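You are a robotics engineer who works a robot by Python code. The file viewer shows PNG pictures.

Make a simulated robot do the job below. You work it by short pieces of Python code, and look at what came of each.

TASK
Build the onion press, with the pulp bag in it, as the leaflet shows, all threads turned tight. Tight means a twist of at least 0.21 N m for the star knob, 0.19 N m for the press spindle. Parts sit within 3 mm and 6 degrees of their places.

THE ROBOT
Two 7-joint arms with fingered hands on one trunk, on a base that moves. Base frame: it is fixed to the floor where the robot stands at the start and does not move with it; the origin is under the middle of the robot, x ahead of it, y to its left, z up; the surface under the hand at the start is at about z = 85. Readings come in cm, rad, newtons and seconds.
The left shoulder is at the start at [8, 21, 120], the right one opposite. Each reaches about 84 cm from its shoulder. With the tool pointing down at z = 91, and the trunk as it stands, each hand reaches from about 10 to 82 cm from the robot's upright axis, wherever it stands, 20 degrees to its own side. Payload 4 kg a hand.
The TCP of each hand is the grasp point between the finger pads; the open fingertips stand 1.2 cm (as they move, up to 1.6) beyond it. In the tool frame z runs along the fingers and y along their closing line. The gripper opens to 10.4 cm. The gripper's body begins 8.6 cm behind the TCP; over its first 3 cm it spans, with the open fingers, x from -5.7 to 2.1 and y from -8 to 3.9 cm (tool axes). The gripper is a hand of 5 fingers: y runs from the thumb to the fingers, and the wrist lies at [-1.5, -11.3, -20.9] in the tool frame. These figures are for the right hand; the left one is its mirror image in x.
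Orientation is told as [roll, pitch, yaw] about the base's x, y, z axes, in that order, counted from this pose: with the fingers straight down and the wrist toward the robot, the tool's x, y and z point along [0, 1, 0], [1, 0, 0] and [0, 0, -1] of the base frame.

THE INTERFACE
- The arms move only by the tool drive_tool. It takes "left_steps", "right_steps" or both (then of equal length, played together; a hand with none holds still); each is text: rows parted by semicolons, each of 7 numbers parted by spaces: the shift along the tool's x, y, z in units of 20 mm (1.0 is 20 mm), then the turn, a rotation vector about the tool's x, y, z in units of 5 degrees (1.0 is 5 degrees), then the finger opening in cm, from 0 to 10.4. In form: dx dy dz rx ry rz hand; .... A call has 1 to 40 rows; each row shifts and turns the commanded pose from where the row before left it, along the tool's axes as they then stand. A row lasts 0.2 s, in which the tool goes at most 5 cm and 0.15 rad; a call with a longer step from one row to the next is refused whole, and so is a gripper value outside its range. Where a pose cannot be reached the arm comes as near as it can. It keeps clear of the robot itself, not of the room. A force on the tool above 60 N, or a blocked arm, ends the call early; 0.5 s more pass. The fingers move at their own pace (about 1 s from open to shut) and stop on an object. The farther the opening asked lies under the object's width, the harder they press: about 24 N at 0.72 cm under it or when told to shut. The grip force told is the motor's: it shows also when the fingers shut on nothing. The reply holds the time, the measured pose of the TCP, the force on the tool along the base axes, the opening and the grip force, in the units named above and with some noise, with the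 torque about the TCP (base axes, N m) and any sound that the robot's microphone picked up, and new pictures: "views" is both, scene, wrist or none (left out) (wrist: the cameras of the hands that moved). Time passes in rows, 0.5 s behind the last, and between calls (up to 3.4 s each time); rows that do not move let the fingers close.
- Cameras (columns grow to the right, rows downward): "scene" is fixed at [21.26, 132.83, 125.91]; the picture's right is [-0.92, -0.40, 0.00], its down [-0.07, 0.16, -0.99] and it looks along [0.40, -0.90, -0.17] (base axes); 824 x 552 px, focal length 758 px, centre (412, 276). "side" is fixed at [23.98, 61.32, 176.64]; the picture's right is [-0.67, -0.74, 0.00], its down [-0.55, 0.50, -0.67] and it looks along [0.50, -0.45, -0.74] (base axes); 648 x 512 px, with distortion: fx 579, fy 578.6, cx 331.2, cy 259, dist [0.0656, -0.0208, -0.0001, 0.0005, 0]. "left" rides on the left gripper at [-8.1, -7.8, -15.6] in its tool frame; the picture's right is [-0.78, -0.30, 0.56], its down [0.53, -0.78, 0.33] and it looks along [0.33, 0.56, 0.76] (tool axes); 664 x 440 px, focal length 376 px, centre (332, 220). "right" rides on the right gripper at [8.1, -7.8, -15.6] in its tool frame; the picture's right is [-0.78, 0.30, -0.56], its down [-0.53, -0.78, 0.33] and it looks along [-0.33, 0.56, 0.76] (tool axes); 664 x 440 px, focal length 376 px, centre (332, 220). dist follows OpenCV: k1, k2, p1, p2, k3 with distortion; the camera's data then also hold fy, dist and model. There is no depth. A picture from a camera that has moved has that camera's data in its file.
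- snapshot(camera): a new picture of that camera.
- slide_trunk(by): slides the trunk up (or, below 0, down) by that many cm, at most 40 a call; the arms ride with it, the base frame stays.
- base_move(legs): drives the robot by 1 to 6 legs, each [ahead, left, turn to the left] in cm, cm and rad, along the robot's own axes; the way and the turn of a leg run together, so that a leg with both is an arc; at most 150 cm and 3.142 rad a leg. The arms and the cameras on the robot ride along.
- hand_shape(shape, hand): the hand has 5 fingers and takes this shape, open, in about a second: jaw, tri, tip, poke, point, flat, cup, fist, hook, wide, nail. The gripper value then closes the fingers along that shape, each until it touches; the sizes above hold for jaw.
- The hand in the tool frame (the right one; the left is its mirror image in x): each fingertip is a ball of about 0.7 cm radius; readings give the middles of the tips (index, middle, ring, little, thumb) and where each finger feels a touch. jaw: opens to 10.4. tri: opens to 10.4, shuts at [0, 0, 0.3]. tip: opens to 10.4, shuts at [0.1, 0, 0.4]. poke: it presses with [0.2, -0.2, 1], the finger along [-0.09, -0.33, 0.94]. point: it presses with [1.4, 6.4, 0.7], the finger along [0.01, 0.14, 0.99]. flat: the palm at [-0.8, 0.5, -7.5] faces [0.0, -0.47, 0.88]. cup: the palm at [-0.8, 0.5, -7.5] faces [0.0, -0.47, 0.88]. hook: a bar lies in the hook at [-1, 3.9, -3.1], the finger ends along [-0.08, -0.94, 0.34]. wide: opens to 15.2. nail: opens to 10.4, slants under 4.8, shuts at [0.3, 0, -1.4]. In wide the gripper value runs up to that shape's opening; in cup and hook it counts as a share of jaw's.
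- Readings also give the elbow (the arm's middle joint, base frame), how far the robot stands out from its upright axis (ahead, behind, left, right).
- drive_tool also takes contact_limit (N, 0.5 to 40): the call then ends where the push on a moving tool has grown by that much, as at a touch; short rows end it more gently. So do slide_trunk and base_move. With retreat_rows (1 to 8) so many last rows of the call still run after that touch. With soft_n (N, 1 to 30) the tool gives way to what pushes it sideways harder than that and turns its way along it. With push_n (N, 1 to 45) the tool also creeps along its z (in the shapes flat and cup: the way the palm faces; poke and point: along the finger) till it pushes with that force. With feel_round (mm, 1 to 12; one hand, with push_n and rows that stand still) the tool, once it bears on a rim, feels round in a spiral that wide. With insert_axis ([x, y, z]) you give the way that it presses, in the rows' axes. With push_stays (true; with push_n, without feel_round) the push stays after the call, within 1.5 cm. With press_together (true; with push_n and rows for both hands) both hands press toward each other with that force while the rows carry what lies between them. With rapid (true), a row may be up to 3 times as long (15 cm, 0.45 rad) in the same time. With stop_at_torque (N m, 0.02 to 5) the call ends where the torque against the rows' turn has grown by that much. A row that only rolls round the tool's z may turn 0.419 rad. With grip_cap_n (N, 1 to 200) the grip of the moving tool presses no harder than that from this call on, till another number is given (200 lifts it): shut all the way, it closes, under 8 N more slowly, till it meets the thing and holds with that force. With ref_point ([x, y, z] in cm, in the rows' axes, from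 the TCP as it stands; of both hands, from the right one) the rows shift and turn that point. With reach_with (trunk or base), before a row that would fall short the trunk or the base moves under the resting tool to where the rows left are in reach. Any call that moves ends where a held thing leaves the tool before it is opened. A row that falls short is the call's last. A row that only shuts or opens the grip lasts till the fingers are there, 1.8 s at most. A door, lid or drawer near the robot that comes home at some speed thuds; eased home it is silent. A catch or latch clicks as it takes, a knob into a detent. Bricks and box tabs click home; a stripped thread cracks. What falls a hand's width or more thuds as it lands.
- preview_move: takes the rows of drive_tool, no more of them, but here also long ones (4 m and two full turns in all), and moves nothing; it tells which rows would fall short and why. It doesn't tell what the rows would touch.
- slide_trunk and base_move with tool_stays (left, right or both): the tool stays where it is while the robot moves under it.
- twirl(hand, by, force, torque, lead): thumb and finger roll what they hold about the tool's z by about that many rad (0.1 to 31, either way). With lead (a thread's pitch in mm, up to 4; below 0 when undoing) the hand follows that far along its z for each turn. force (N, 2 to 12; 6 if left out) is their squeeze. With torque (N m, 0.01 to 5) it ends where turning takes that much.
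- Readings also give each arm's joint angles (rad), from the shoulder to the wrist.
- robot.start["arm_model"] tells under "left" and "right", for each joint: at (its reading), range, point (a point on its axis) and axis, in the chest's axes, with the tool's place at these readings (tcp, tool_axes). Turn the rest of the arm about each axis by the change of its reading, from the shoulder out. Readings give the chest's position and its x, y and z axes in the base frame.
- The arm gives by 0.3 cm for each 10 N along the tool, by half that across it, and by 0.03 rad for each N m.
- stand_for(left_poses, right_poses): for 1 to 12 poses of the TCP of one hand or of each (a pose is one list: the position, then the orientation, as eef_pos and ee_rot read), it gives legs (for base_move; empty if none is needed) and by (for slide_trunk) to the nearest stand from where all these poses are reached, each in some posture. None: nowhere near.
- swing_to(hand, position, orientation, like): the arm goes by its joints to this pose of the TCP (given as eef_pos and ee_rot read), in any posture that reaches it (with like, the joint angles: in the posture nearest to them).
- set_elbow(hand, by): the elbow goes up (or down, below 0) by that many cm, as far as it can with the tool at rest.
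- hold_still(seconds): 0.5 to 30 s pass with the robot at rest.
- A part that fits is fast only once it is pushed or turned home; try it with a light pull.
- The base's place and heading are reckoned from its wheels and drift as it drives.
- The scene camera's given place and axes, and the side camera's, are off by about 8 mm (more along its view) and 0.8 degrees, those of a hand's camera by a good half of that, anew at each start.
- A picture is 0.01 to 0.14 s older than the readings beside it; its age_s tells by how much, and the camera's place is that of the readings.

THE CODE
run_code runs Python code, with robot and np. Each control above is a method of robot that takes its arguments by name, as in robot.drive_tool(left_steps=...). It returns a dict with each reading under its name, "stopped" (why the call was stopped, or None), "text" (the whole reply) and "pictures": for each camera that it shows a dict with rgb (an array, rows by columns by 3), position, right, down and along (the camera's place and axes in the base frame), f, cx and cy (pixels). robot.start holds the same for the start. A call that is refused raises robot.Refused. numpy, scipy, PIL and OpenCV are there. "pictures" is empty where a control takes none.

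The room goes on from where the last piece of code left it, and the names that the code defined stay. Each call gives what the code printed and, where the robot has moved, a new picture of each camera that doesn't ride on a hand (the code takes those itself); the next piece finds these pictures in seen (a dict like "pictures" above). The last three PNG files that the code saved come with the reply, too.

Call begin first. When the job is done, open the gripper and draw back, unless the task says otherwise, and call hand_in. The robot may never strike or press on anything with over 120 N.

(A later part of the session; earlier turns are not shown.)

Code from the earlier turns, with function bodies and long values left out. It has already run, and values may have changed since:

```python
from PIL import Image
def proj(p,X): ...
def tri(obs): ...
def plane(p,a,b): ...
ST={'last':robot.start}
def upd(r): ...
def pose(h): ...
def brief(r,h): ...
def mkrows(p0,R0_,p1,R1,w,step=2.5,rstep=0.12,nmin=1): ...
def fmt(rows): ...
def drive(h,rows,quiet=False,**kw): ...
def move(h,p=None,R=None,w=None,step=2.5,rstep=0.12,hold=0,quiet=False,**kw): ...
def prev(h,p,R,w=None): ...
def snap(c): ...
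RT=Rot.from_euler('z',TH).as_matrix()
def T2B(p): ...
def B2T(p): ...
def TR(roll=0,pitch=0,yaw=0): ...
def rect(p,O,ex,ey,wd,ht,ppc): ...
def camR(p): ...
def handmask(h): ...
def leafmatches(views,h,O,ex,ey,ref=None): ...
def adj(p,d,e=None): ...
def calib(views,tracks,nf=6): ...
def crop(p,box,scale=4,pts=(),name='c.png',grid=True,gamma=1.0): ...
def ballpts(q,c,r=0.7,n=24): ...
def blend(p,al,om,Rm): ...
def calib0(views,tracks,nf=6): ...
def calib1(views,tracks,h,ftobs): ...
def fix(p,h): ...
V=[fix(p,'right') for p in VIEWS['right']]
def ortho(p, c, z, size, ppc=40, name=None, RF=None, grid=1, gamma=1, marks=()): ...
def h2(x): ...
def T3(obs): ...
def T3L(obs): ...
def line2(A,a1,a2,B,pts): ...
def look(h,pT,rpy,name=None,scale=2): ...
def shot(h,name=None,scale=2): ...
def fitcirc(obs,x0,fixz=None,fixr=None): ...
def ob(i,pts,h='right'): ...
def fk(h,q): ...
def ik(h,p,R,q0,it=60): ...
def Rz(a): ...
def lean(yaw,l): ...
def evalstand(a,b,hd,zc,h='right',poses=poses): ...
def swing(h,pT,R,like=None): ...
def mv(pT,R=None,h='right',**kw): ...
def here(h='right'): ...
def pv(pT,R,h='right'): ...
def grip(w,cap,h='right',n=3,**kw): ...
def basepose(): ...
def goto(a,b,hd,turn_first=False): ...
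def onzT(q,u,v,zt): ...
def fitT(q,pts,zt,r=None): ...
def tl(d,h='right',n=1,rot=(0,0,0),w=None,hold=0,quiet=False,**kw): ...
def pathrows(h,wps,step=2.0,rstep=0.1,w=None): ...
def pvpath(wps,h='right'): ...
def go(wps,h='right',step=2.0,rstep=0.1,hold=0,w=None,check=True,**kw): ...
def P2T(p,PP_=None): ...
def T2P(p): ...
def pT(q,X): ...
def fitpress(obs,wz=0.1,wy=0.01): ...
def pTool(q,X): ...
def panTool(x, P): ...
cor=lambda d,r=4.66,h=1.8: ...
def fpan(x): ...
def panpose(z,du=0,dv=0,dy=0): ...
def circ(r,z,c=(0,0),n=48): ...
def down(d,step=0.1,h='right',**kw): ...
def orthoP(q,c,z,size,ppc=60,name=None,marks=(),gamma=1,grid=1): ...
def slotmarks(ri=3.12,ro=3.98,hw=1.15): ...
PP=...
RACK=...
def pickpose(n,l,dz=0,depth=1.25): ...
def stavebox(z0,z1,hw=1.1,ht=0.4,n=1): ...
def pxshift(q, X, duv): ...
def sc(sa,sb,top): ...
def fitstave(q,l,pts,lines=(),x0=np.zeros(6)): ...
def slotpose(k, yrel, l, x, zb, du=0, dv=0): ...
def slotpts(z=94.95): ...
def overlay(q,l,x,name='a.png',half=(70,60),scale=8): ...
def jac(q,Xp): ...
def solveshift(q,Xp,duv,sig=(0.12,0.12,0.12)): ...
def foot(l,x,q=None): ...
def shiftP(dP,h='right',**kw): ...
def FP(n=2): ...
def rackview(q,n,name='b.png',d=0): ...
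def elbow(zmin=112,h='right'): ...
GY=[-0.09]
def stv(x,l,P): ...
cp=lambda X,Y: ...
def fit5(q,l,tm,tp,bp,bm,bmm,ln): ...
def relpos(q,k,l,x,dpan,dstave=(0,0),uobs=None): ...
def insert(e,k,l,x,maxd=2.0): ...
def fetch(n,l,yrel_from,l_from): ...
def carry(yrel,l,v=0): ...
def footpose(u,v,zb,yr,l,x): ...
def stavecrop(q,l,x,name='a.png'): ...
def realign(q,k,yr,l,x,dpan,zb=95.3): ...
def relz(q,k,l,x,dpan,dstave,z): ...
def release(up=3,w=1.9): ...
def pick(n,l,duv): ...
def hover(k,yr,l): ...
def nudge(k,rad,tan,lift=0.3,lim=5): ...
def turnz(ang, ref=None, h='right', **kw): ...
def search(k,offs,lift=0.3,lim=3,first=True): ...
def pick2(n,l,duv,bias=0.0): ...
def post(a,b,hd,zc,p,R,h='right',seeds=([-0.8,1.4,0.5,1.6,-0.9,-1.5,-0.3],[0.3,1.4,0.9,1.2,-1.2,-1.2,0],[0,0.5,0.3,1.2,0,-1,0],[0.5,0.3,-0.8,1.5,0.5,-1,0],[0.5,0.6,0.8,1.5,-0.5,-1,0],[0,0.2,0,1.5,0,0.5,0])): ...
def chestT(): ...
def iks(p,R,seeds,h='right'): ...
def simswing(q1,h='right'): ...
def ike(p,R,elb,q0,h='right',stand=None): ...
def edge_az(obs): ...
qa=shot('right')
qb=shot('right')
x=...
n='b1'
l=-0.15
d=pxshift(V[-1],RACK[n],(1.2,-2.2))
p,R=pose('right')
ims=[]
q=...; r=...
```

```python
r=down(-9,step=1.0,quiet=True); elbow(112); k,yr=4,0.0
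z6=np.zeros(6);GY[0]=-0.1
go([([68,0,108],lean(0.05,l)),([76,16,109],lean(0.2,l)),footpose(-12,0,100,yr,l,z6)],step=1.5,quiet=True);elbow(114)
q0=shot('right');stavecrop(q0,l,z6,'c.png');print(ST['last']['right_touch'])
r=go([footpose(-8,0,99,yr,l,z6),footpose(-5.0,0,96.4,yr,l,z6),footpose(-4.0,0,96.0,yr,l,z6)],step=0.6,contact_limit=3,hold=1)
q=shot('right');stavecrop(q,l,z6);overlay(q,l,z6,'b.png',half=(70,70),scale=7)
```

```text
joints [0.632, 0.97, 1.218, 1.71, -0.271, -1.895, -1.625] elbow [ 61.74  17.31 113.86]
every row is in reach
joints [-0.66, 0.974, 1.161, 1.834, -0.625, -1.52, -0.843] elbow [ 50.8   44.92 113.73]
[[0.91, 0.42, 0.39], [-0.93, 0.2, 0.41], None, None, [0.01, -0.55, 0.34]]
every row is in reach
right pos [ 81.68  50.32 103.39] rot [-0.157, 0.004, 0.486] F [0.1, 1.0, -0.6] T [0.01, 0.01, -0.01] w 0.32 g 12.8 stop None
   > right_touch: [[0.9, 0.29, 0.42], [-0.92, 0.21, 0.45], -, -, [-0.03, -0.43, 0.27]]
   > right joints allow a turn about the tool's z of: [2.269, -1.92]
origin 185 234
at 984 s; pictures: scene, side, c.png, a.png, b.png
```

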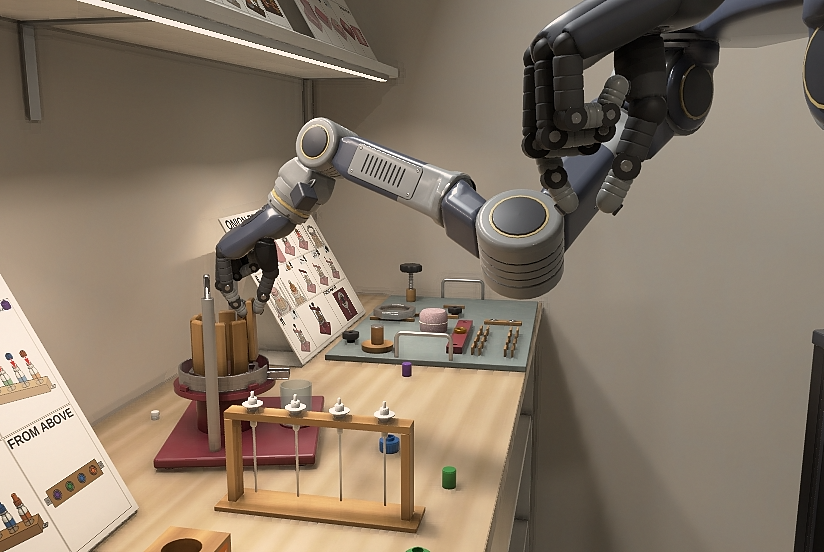

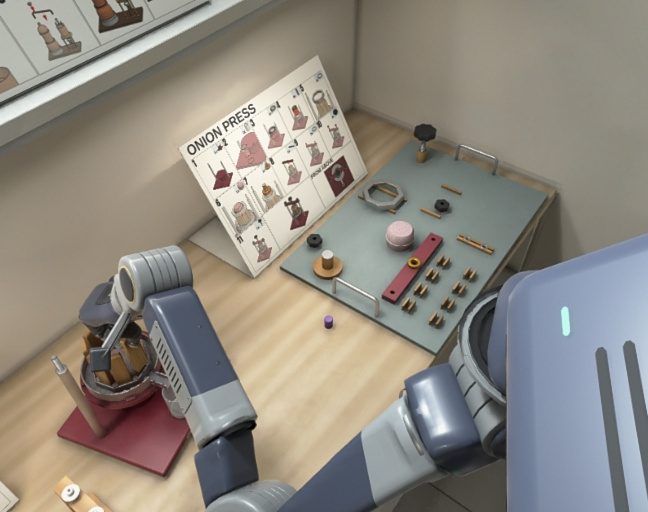

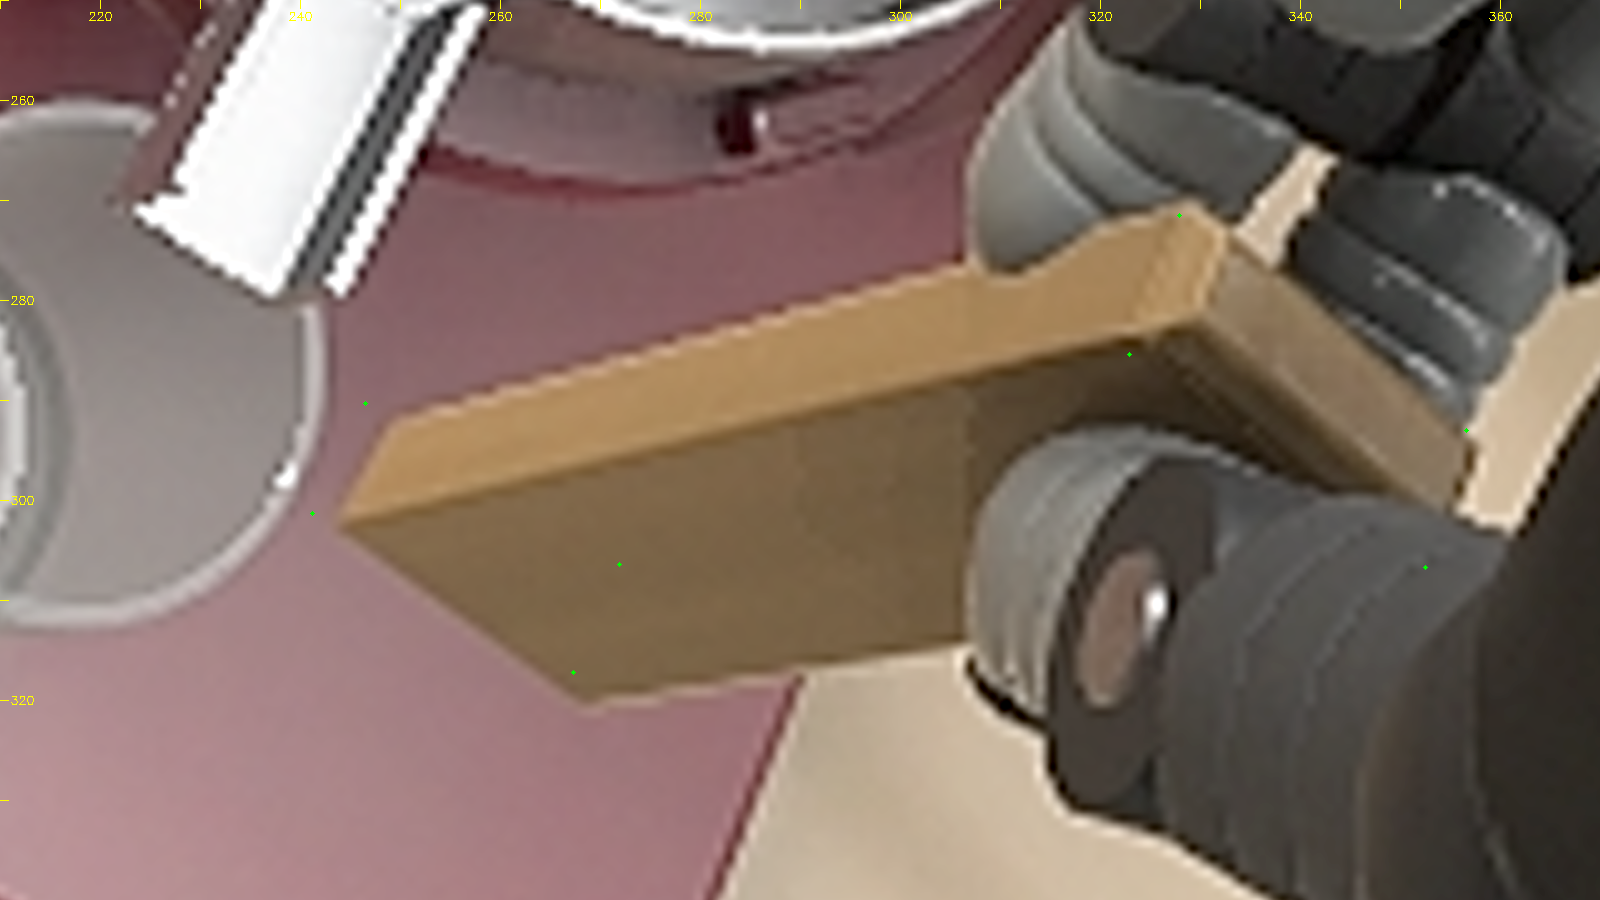

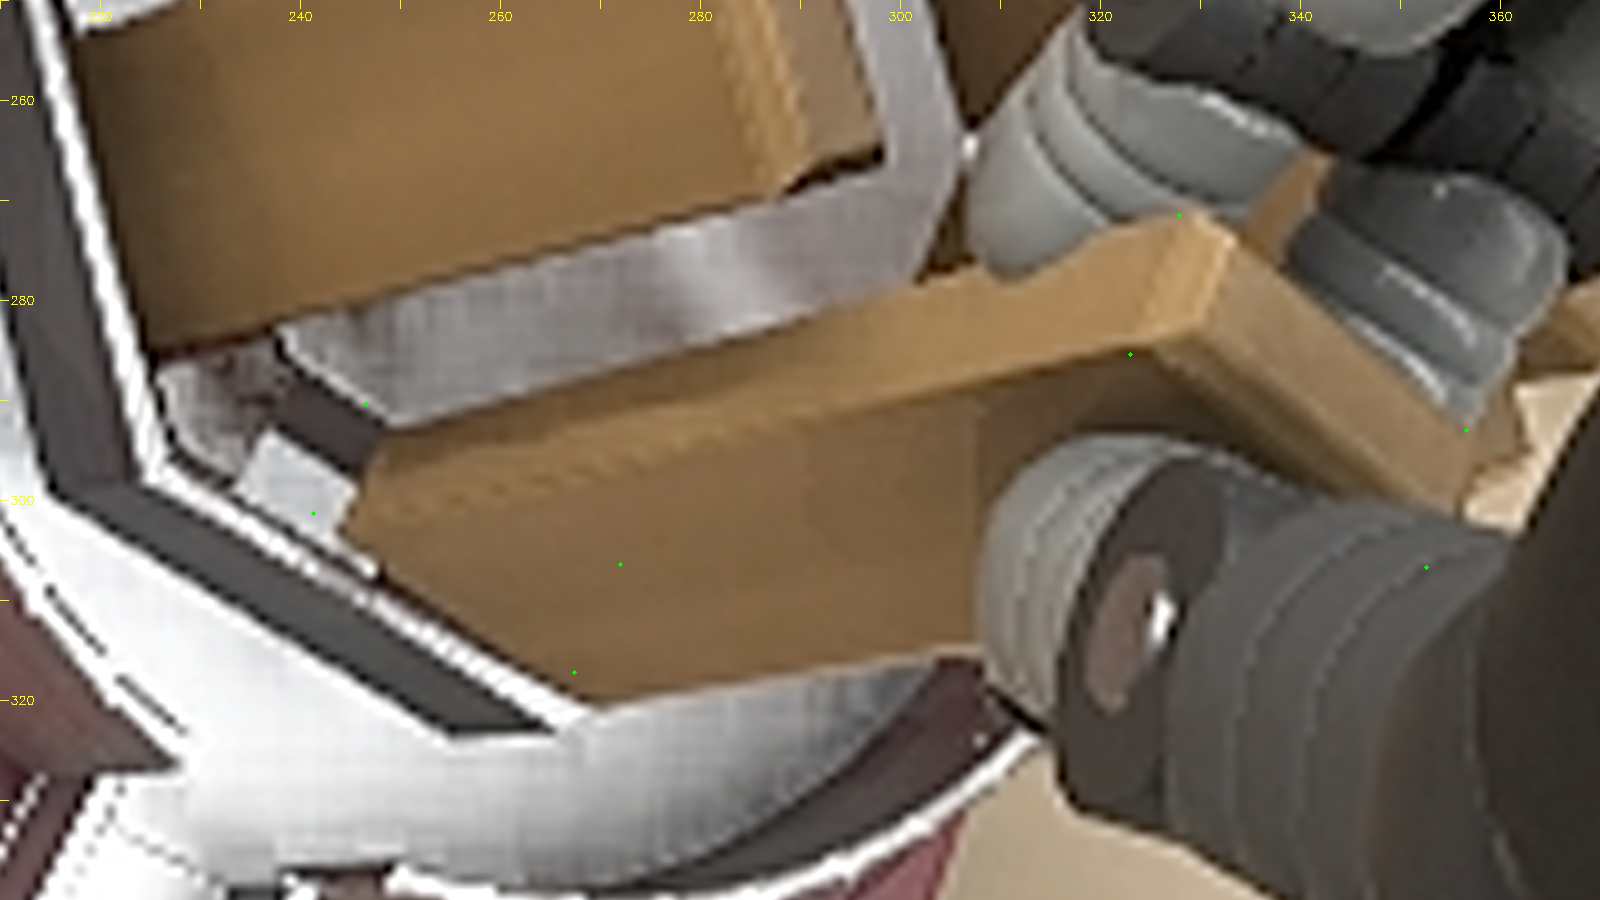

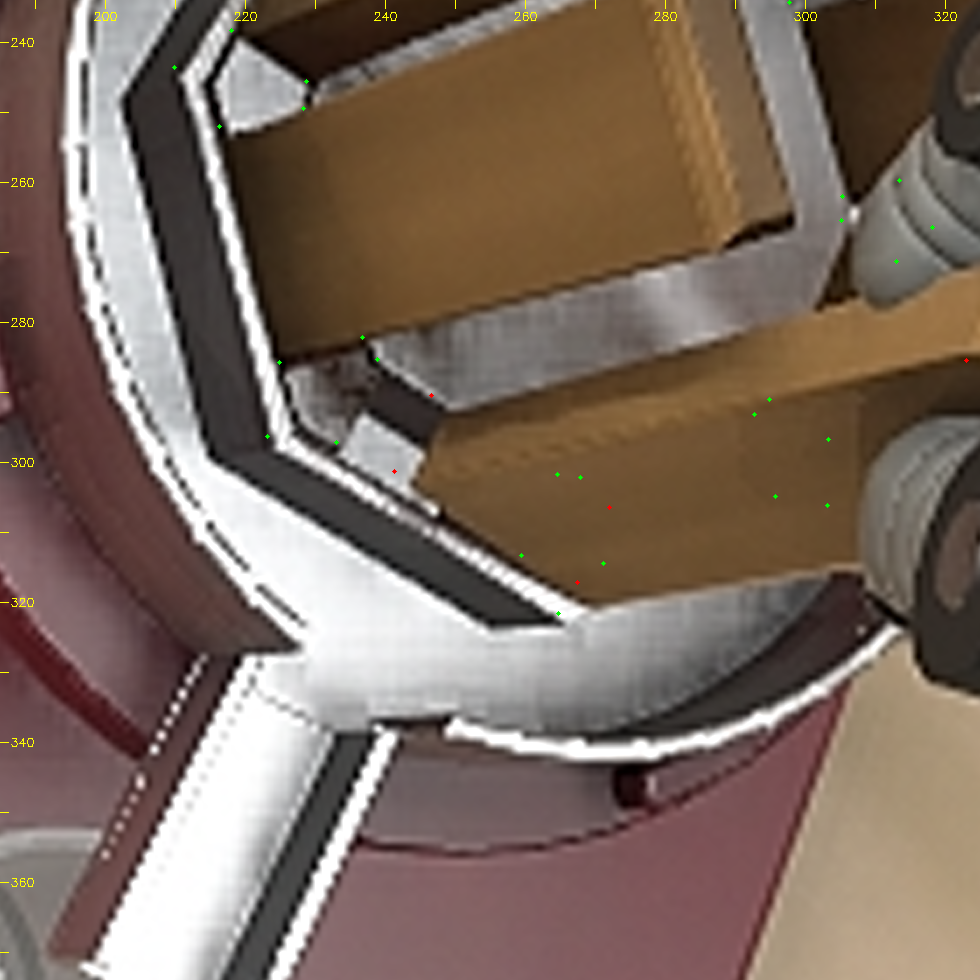

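```python
xs=fit5(q,l,(1138,344),(1182,212),(387,432),(337,532),(590,713),(950,646))
q=realign(q,k,yr,l,xs,np.array([0.7,0.3]),zb=95.4); stavecrop(q,l,xs,'b.png'); print(foot(l,xs),jac(q,Rz(k*np.pi/4)@[3.58,0,94.95]),ST['last']['right_touch'])
```

```text
[-0.005, 0.056, -0.002, -0.024, 0.015, -0.042] [-0.4  0.   0.4 -0.2  0.2 -0.1 -0.4  0.6  0.1 -0.6 -0.3]
origin 197 246
[-3.48  0.08 95.41] [[  6.49 -11.46   7.52]
 [-13.1   -7.6   -1.64]] [[0.85, 0.28, 0.4], [-0.94, 0.24, 0.38], None, None, [-0.09, -0.44, 0.36]]
at 985 s; pictures: scene, side, a.png, b.png
```

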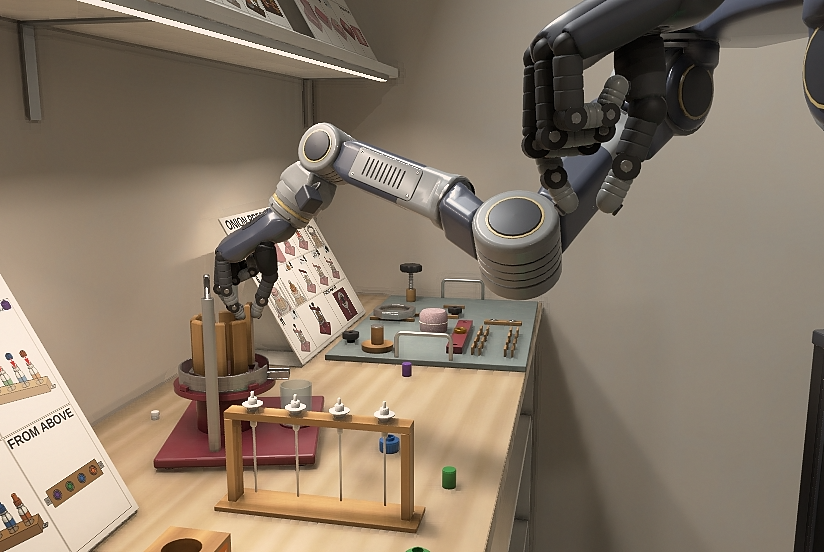

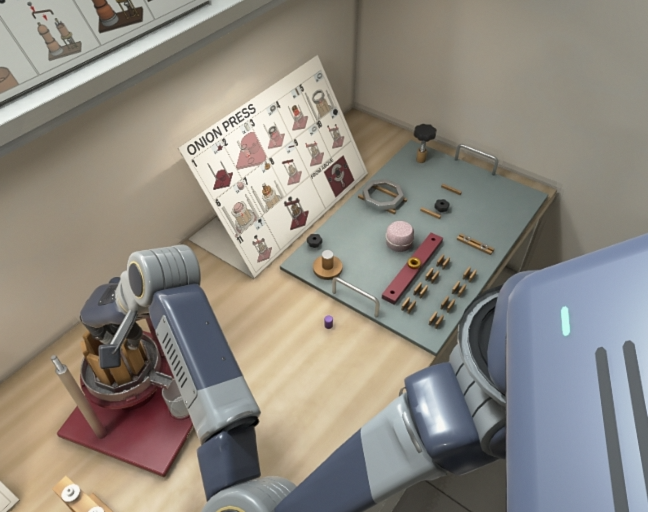

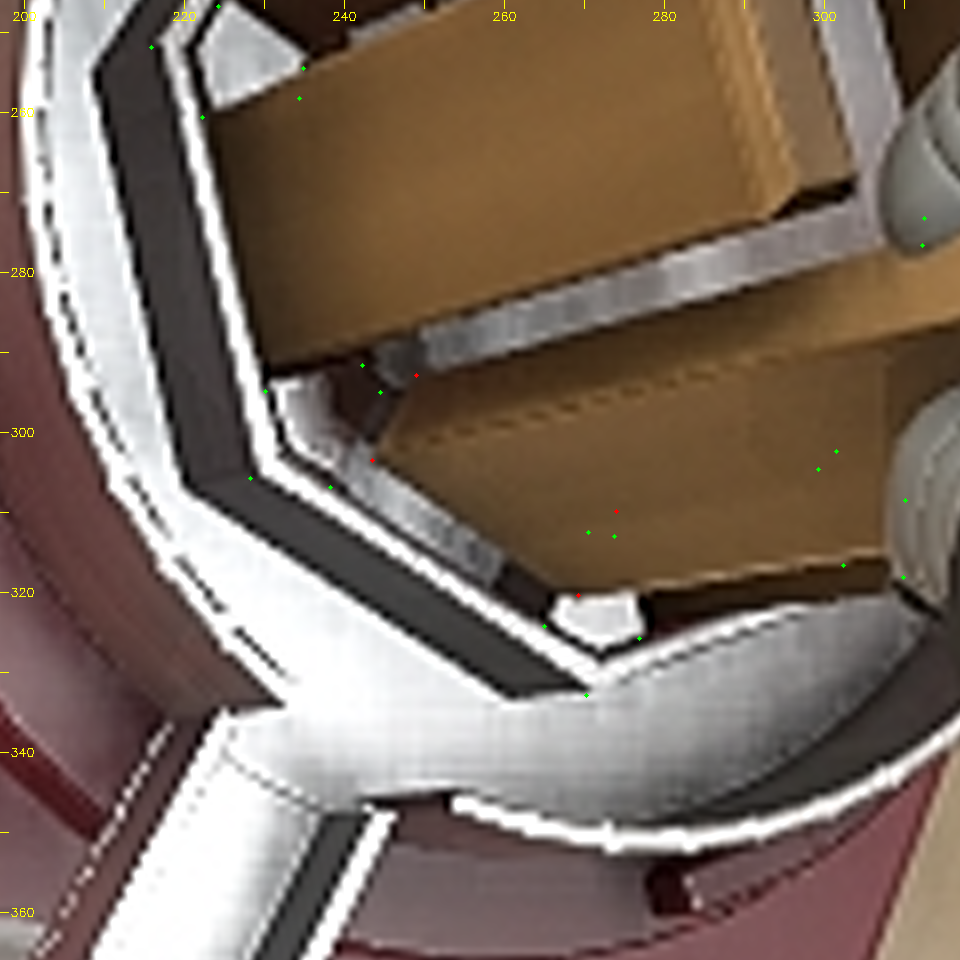

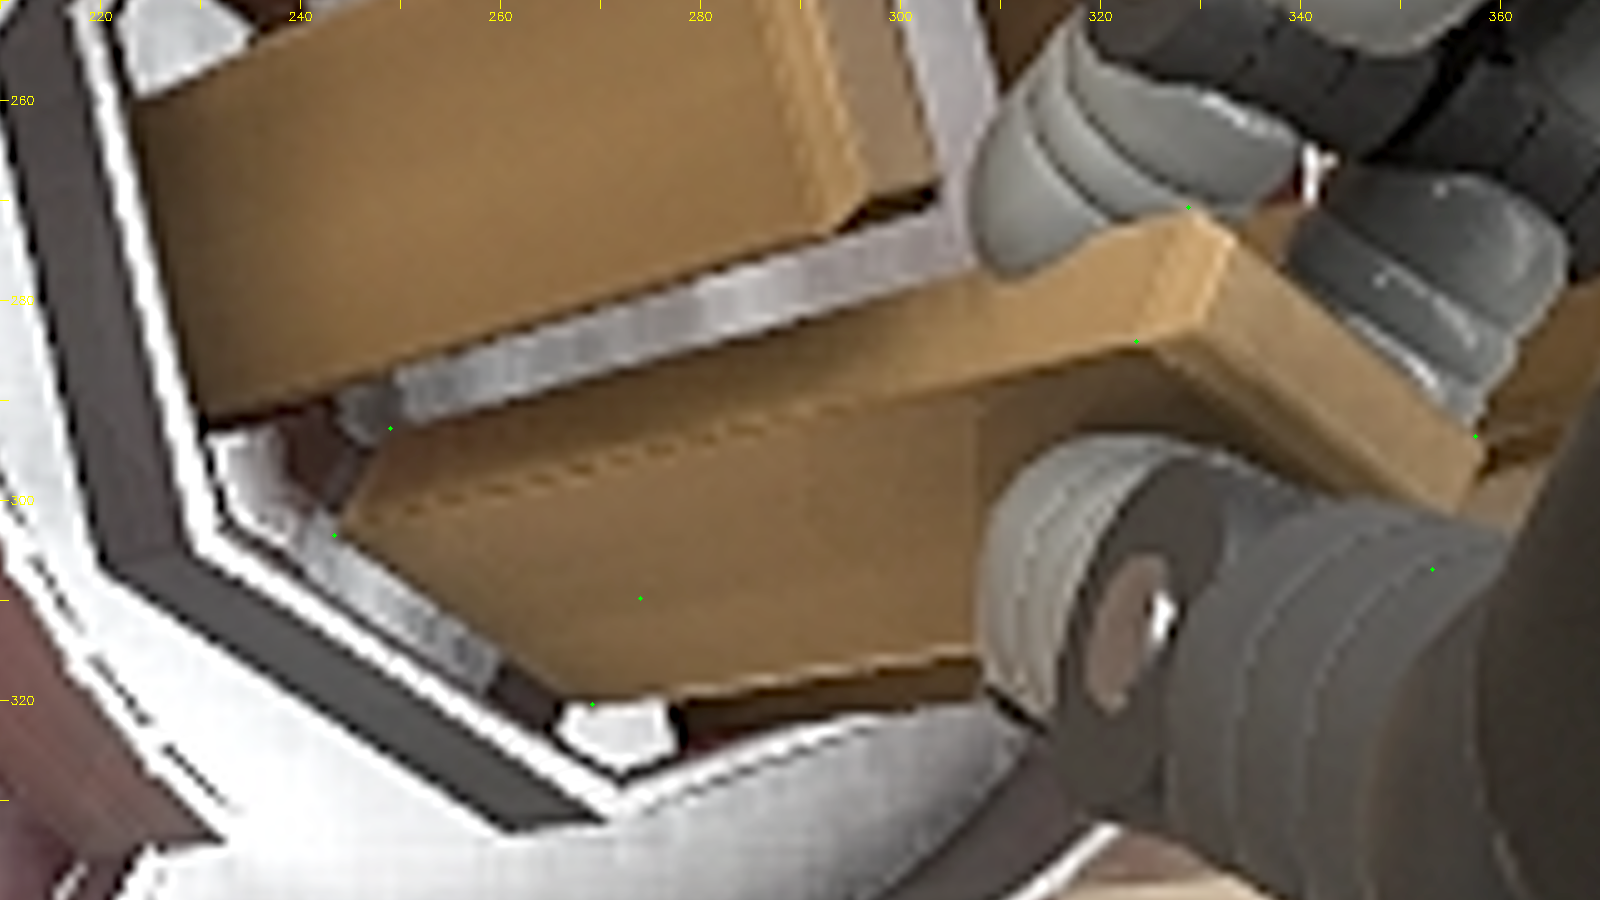

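```python
e=relpos(q,k,l,xs,np.array([0.8,-1.0]),(-0.2,0.0)); q,f=insert(e,k,l,xs)
```

```text
by readings [0.1  0.08 0.46] corrected [0.02 0.1  0.42]
right pos [ 82.08  50.6  101.06] rot [-0.122, -0.017, 0.529] F [0.0, 0.1, 1.4] T [-0.07, -0.02, 0.04] w 0.38 g 13.3 stop stopped in row 21 (right hand): the force on the tool changed by as much as was asked; the commanded pose now lies on the row's line, as far along as the tool got
   > right_touch: [[0.88, 0.39, 0.21], [-0.97, 0.32, 0.39], -, -, [-0.11, -0.53, 0.31]]
   > right joints allow a turn about the tool's z of: [2.269, -1.745]
   > stopped in row 21 (right hand): the force on the tool changed by as much as was asked; the commanded pose now lies on the row's line, as far along as the tool got
foot [-3.4  -0.06 93.57] [0.09 0.23 1.6 ]
origin 208 256
at 992 s; pictures: scene, side, a.png
```

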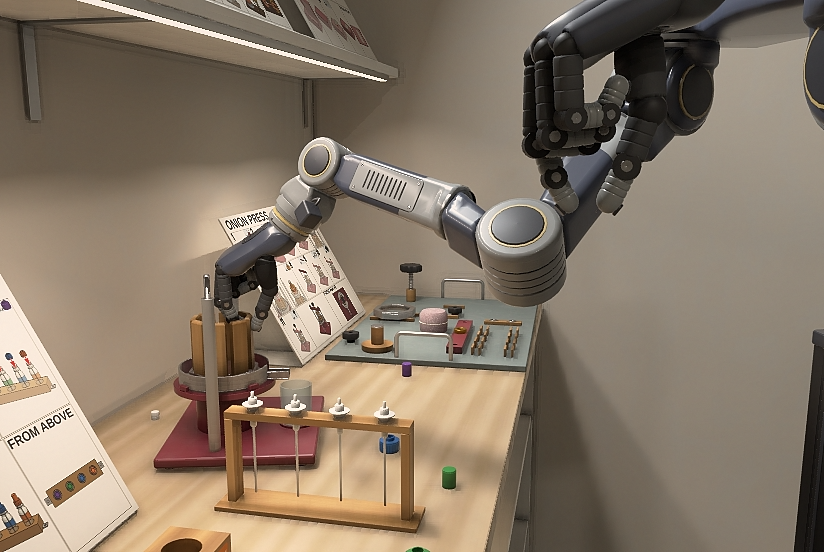

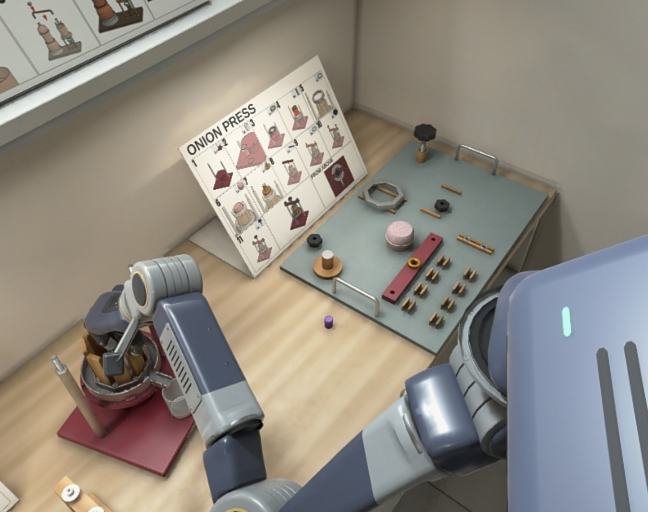

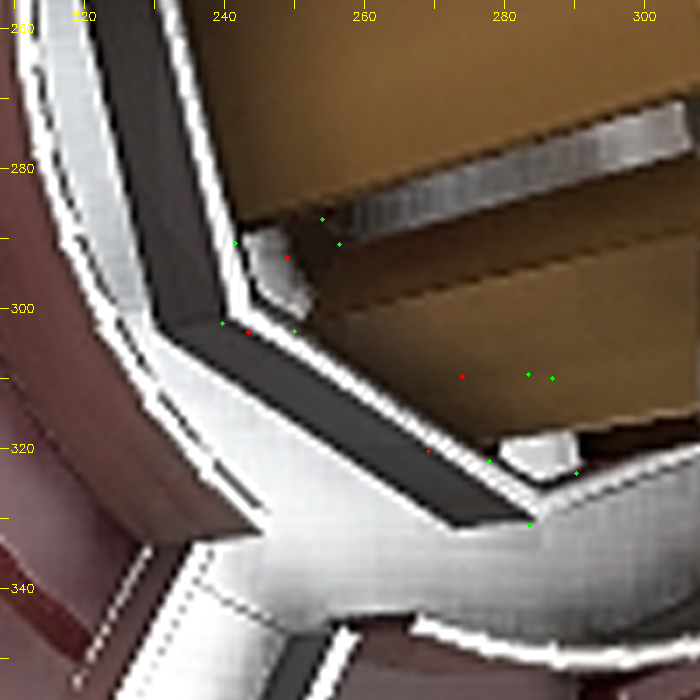

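```python
release()
r=go([(P2T([-6,-6,110]),lean(PP[2],-0.15))],hold=1,quiet=True);elbow(112)
qa=shot('right')
tops=np.array([Rz(k*np.pi/4)@[3.58+sa*0.25,sb*0.95,102.0] for k in range(8) for sa in(-1,1) for sb in(-1,1)])
orthoP(qa,(0,0),102.0,11,80,'a.png',marks=tops[:,:2])
r=go([(P2T([-10,1,111]),lean(PP[2]-0.7,-0.15))],hold=1,quiet=True);elbow(112)
qb=shot('right','c.png');orthoP(qb,(0,0),102.0,11,80,'b.png',marks=tops[:,:2])
```

```text
every row is in reach
every row is in reach
joints [-0.365, 1.122, 1.063, 1.541, -0.637, -1.492, -0.887] elbow [ 57.88  41.6  117.04]
every row is in reach
joints [-0.717, 1.084, 0.993, 1.606, -1.223, -1.463, 0.04] elbow [ 50.2   46.77 115.99]
at 1002 s; pictures: scene, side, a.png, c.png, b.png
```

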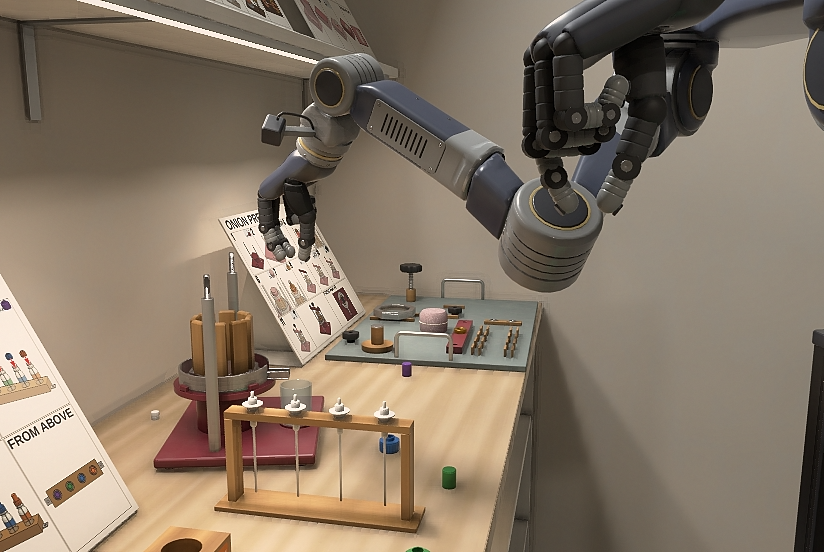

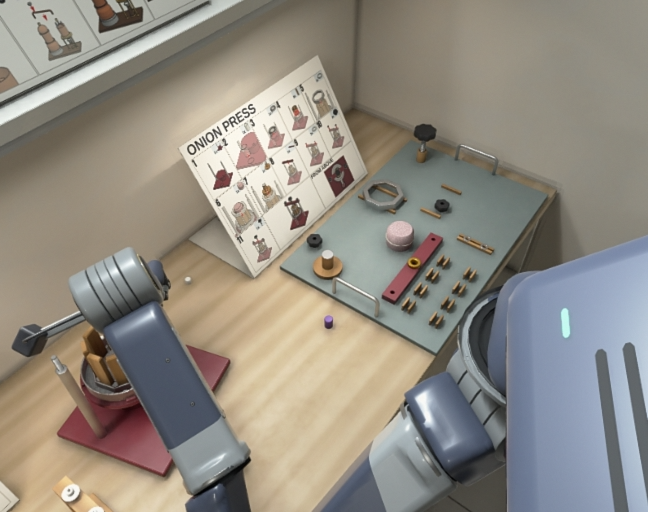

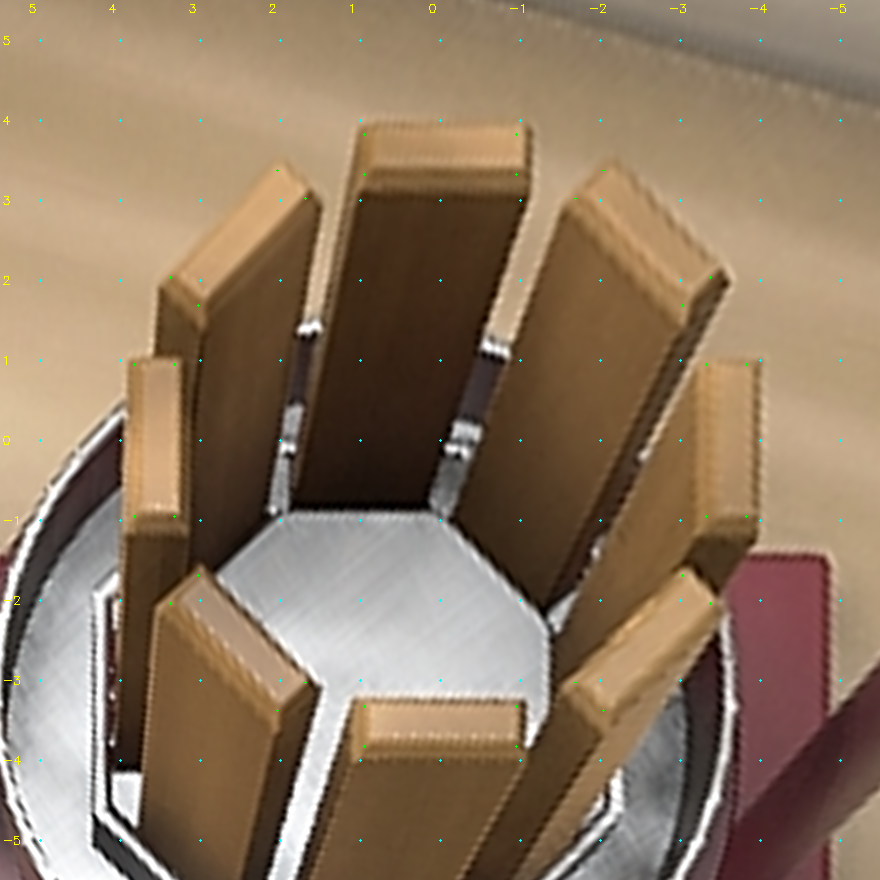

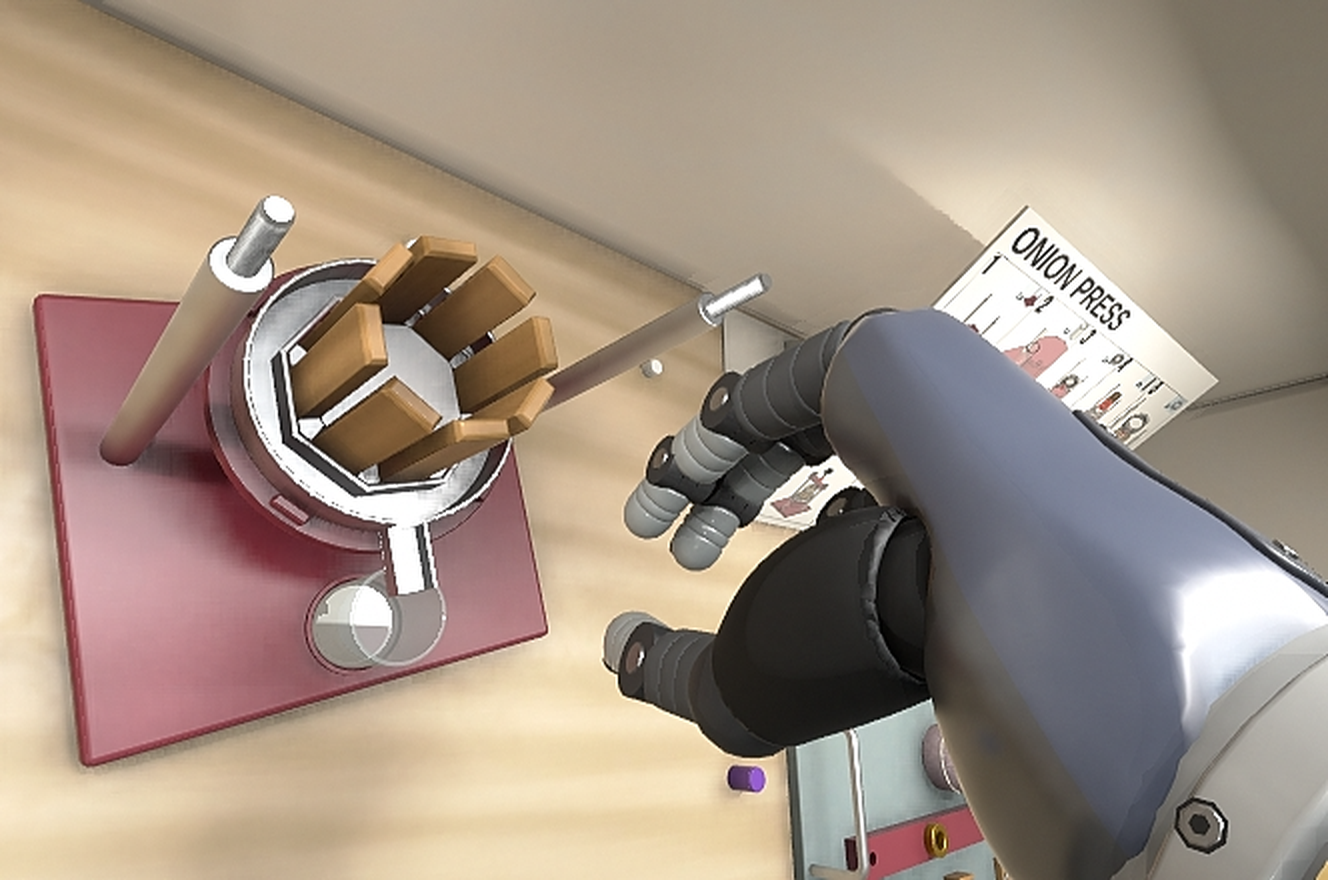

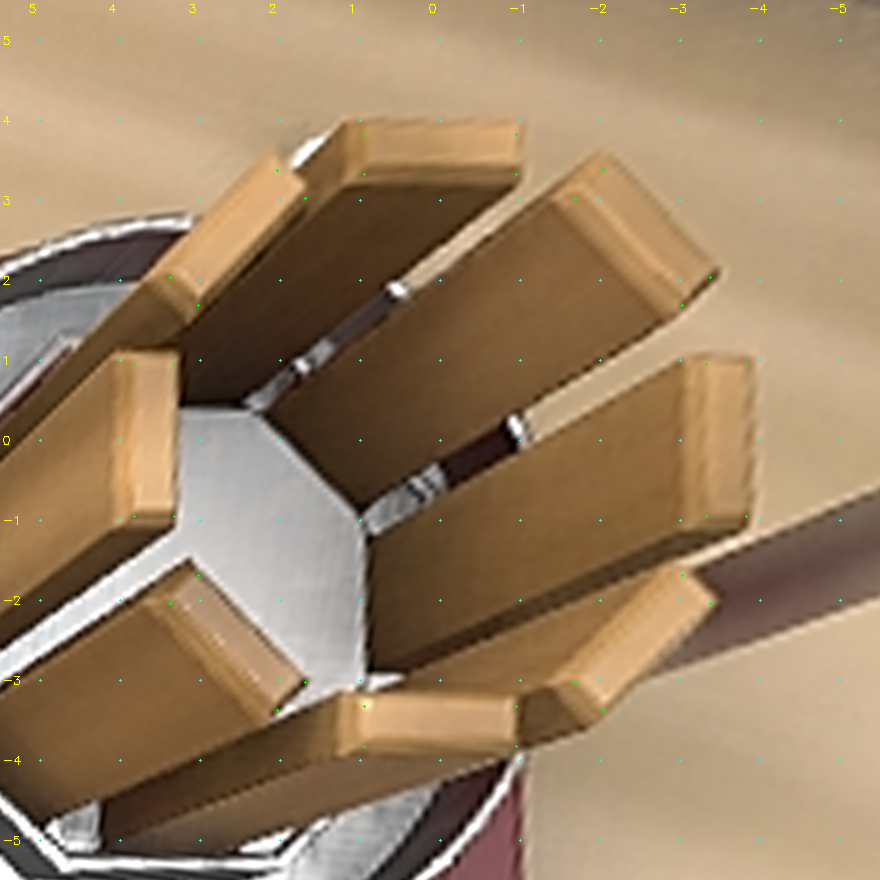

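```python
ps={'hoop0':([85.9,-33.7,87.3],lean(0,0)),'hoop-45':([85.9,-33.7,87.3],lean(-0.785,0)),'hoop45':([85.9,-33.7,87.3],lean(0.785,0)),'bag':([75.4,-24,88.5],lean(-0.3,0)),'plate':([83.5,-9,90],lean(0,0)),'bar':([69.2,-19.5,87],lean(0,0)),
'wash':([63.9,-33.2,85.5],lean(0,0)),'knob1':([90,-13,87.5],lean(0,0)),'knob2':([73.2,-38.8,87.5],lean(0,0)),'spin':([86.1,-52,94],lean(-0.6,0)),
'pr102':(P2T([0,0,102]),lean(PP[2],0)),'pr111':(P2T([0,0,111]),lean(PP[2],0)),'stL':(P2T([0,8.84,109]),lean(PP[2],0)),'stR':(P2T([0,-8.84,109]),lean(PP[2],0)),'sp':(P2T([0,0,117]),lean(PP[2],0))}
for st in [(24.5,30,0.4,125),(24.5,26,0.4,125),(24.5,22,0.4,122),(24.5,18,0.45,122),(24.5,14,0.5,122),(24.5,20,0.7,122)]:
    evalstand(*st,poses=ps)
```

```text
(24.5, 30, 0.4, 125) hoop0 X27 | hoop-45 0.46/57 | hoop45 X39 | bag 0.64/46 | plate 0.57/43 | bar 0.34/43 | wash 0.48/53 | knob1 0.78/51 | knob2 X8 | spin X55 | pr102 0.71/46 | pr111 0.58/47 | stL 0.64/48 | stR 0.58/47 | sp 0.51/48
(24.5, 26, 0.4, 125) hoop0 0.21/59 | hoop-45 0.71/54 | hoop45 X32 | bag 0.61/43 | plate 0.57/41 | bar 0.32/39 | wash 0.39/50 | knob1 0.77/49 | knob2 0.48/57 | spin X22 | pr102 0.75/48 | pr111 0.61/48 | stL 0.68/50 | stR 0.61/48 | sp 0.54/50
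(24.5, 22, 0.4, 122) hoop0 0.64/55 | hoop-45 0.95/51 | hoop45 X31 | bag 0.54/39 | plate 0.53/38 | bar 0.25/35 | wash 0.27/45 | knob1 0.70/46 | knob2 0.51/53 | spin X7 | pr102 0.73/50 | pr111 0.60/51 | stL 0.67/53 | stR 0.60/49 | sp 0.53/52
(24.5, 18, 0.45, 122) hoop0 0.67/52 | hoop-45 1.00/48 | hoop45 X10 | bag 0.52/36 | plate 0.54/36 | bar 0.24/32 | wash 0.21/42 | knob1 0.70/44 | knob2 0.44/50 | spin X10 | pr102 0.75/51 | pr111 0.62/51 | stL 0.69/54 | stR 0.62/49 | sp 0.55/53
(24.5, 14, 0.5, 122) hoop0 0.62/50 | hoop-45 0.97/46 | hoop45 0.37/58 | bag 0.51/34 | plate 0.56/34 | bar 0.26/30 | wash 0.16/39 | knob1 0.70/42 | knob2 0.39/46 | spin 0.38/58 | pr102 0.77/52 | pr111 0.64/53 | stL 0.60/56 | stR 0.63/50 | sp 0.55/54
(24.5, 20, 0.7, 122) hoop0 0.54/55 | hoop-45 0.86/50 | hoop45 X26 | bag 0.48/39 | plate 0.44/36 | bar 0.16/36 | wash 0.30/47 | knob1 0.61/44 | knob2 0.35/54 | spin X25 | pr102 0.68/44 | pr111 0.56/45 | stL 0.61/48 | stR 0.55/44 | sp 0.48/47
at 1002 s; pictures: none, as the robot has not moved
```

```python
evalstand(24.3,15,0.4,122,poses=ps)
r=go([([74,22,109],lean(0.1,0))],quiet=True)
r=goto(24.3,15,0.4)
print(here(),ST['last']['right_joint angles'],B2T(ST['last']['right_elbow']),here('left')[0])
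q=shot('right','a.png')
```

```text
(24.3, 15, 0.4, 122) hoop0 0.66/51 | hoop-45 0.99/47 | hoop45 0.27/59 | bag 0.54/34 | plate 0.59/36 | bar 0.29/30 | wash 0.19/39 | knob1 0.73/43 | knob2 0.41/47 | spin 0.30/59 | pr102 0.78/53 | pr111 0.66/54 | stL 0.43/57 | stR 0.66/52 | sp 0.53/56
every row is in reach
base [24.7  14.68  0.41] None ['robot x, y, heading: [21.18, 19.42, 0.612]', 'stands out: [47.0, 27.0, 57.4, 40.0]']
(array([ 75.97,   0.62, 108.94]), array([[-0.2 ,  0.98,  0.  ],
       [ 0.98,  0.2 ,  0.  ],
       [ 0.  ,  0.  , -1.  ]])) [-0.515, 0.972, 1.278, 2.152, -0.538, -1.806, -0.981] [ 53.39  19.55 114.11] [ 43.5   53.66 122.5 ]
at 1008 s; pictures: scene, side, a.png
```

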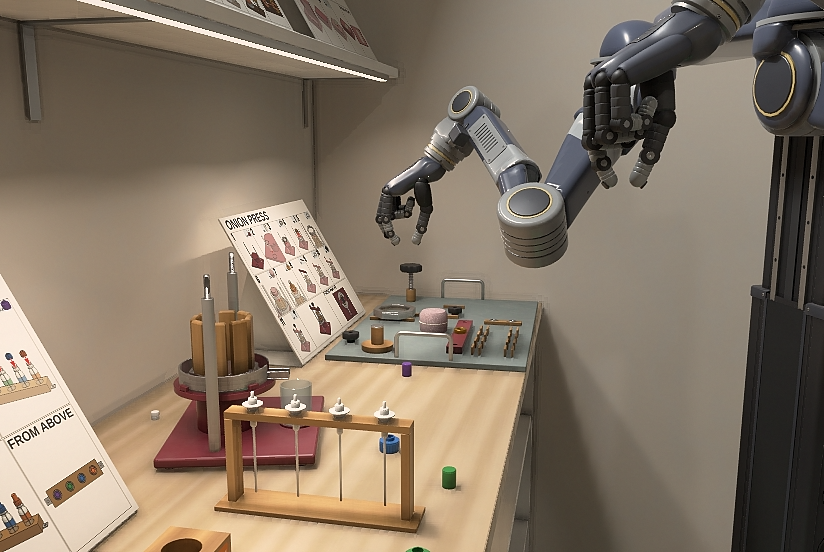

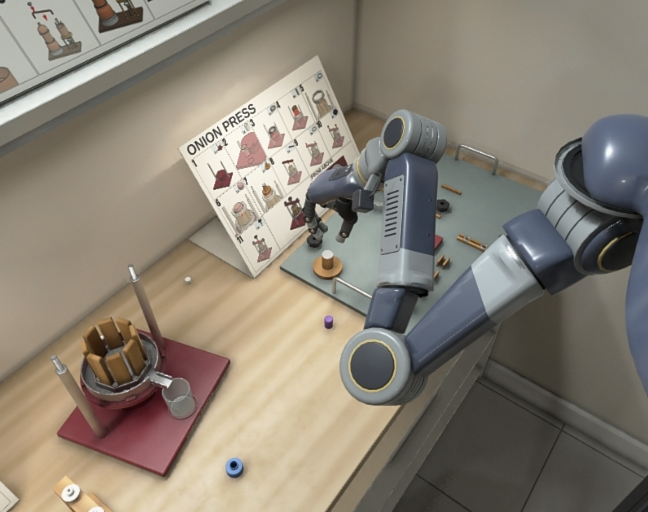

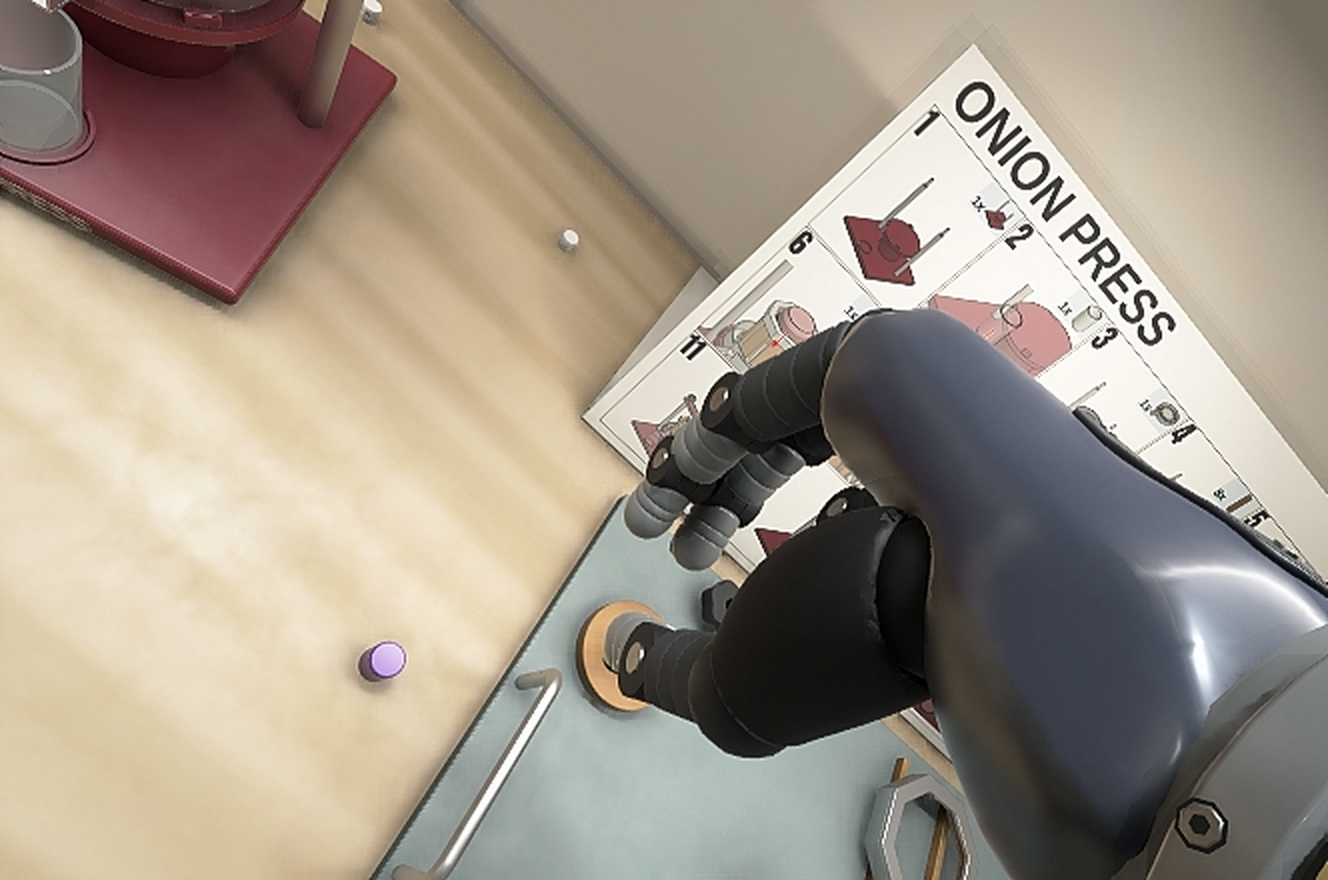

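```python
r=go([([76,0,112],lean(0.1,0))],quiet=True)
r=upd(robot.slide_trunk(by=-6));print(r['chest position'])
r=go([([80,-20,104],lean(-0.1,0)),([82,-38,99],lean(-0.3,0))],hold=1);elbow(108)
qa=shot('right','a.png');ia=qa['i']
r=go([([79,-33,97],lean(-0.8,0))],hold=1);elbow(108)
qb=shot('right','b.png');ib=qb['i']
A=ortho(qa,(86,-33.7),88.1,12,55);B=ortho(qb,(86,-33.7),88.1,12,55);Image.fromarray(np.hstack([A,B])).save('c.png')
```

```text
every row is in reach
[21.14, 19.74, 125.24]
every row is in reach
right pos [ 87.92 -20.5   98.83] rot [0.003, -0.001, -0.094] F [0.8, -0.5, 0.4] T [0.01, -0.01, 0.03] w 1.87 g 0.1 stop None
   > right joints allow a turn about the tool's z of: [2.269, -1.222]
joints [0.675, 1.196, 1.23, 1.243, -0.522, -1.447, -1.087] elbow [ 67.45  -6.88 113.82]
every row is in reach
right pos [ 84.09 -16.07  97.05] rot [-0.003, -0.003, -0.596] F [0.3, -0.2, -0.6] T [-0.02, -0.02, 0.01] w 1.87 g 0.1 stop None
   > right joints allow a turn about the tool's z of: [2.443, -2.443]
joints [0.311, 1.077, 1.34, 1.59, -0.712, -1.236, -0.604] elbow [ 66.35   3.11 110.63]
at 1018 s; pictures: scene, side, a.png, b.png, c.png
```

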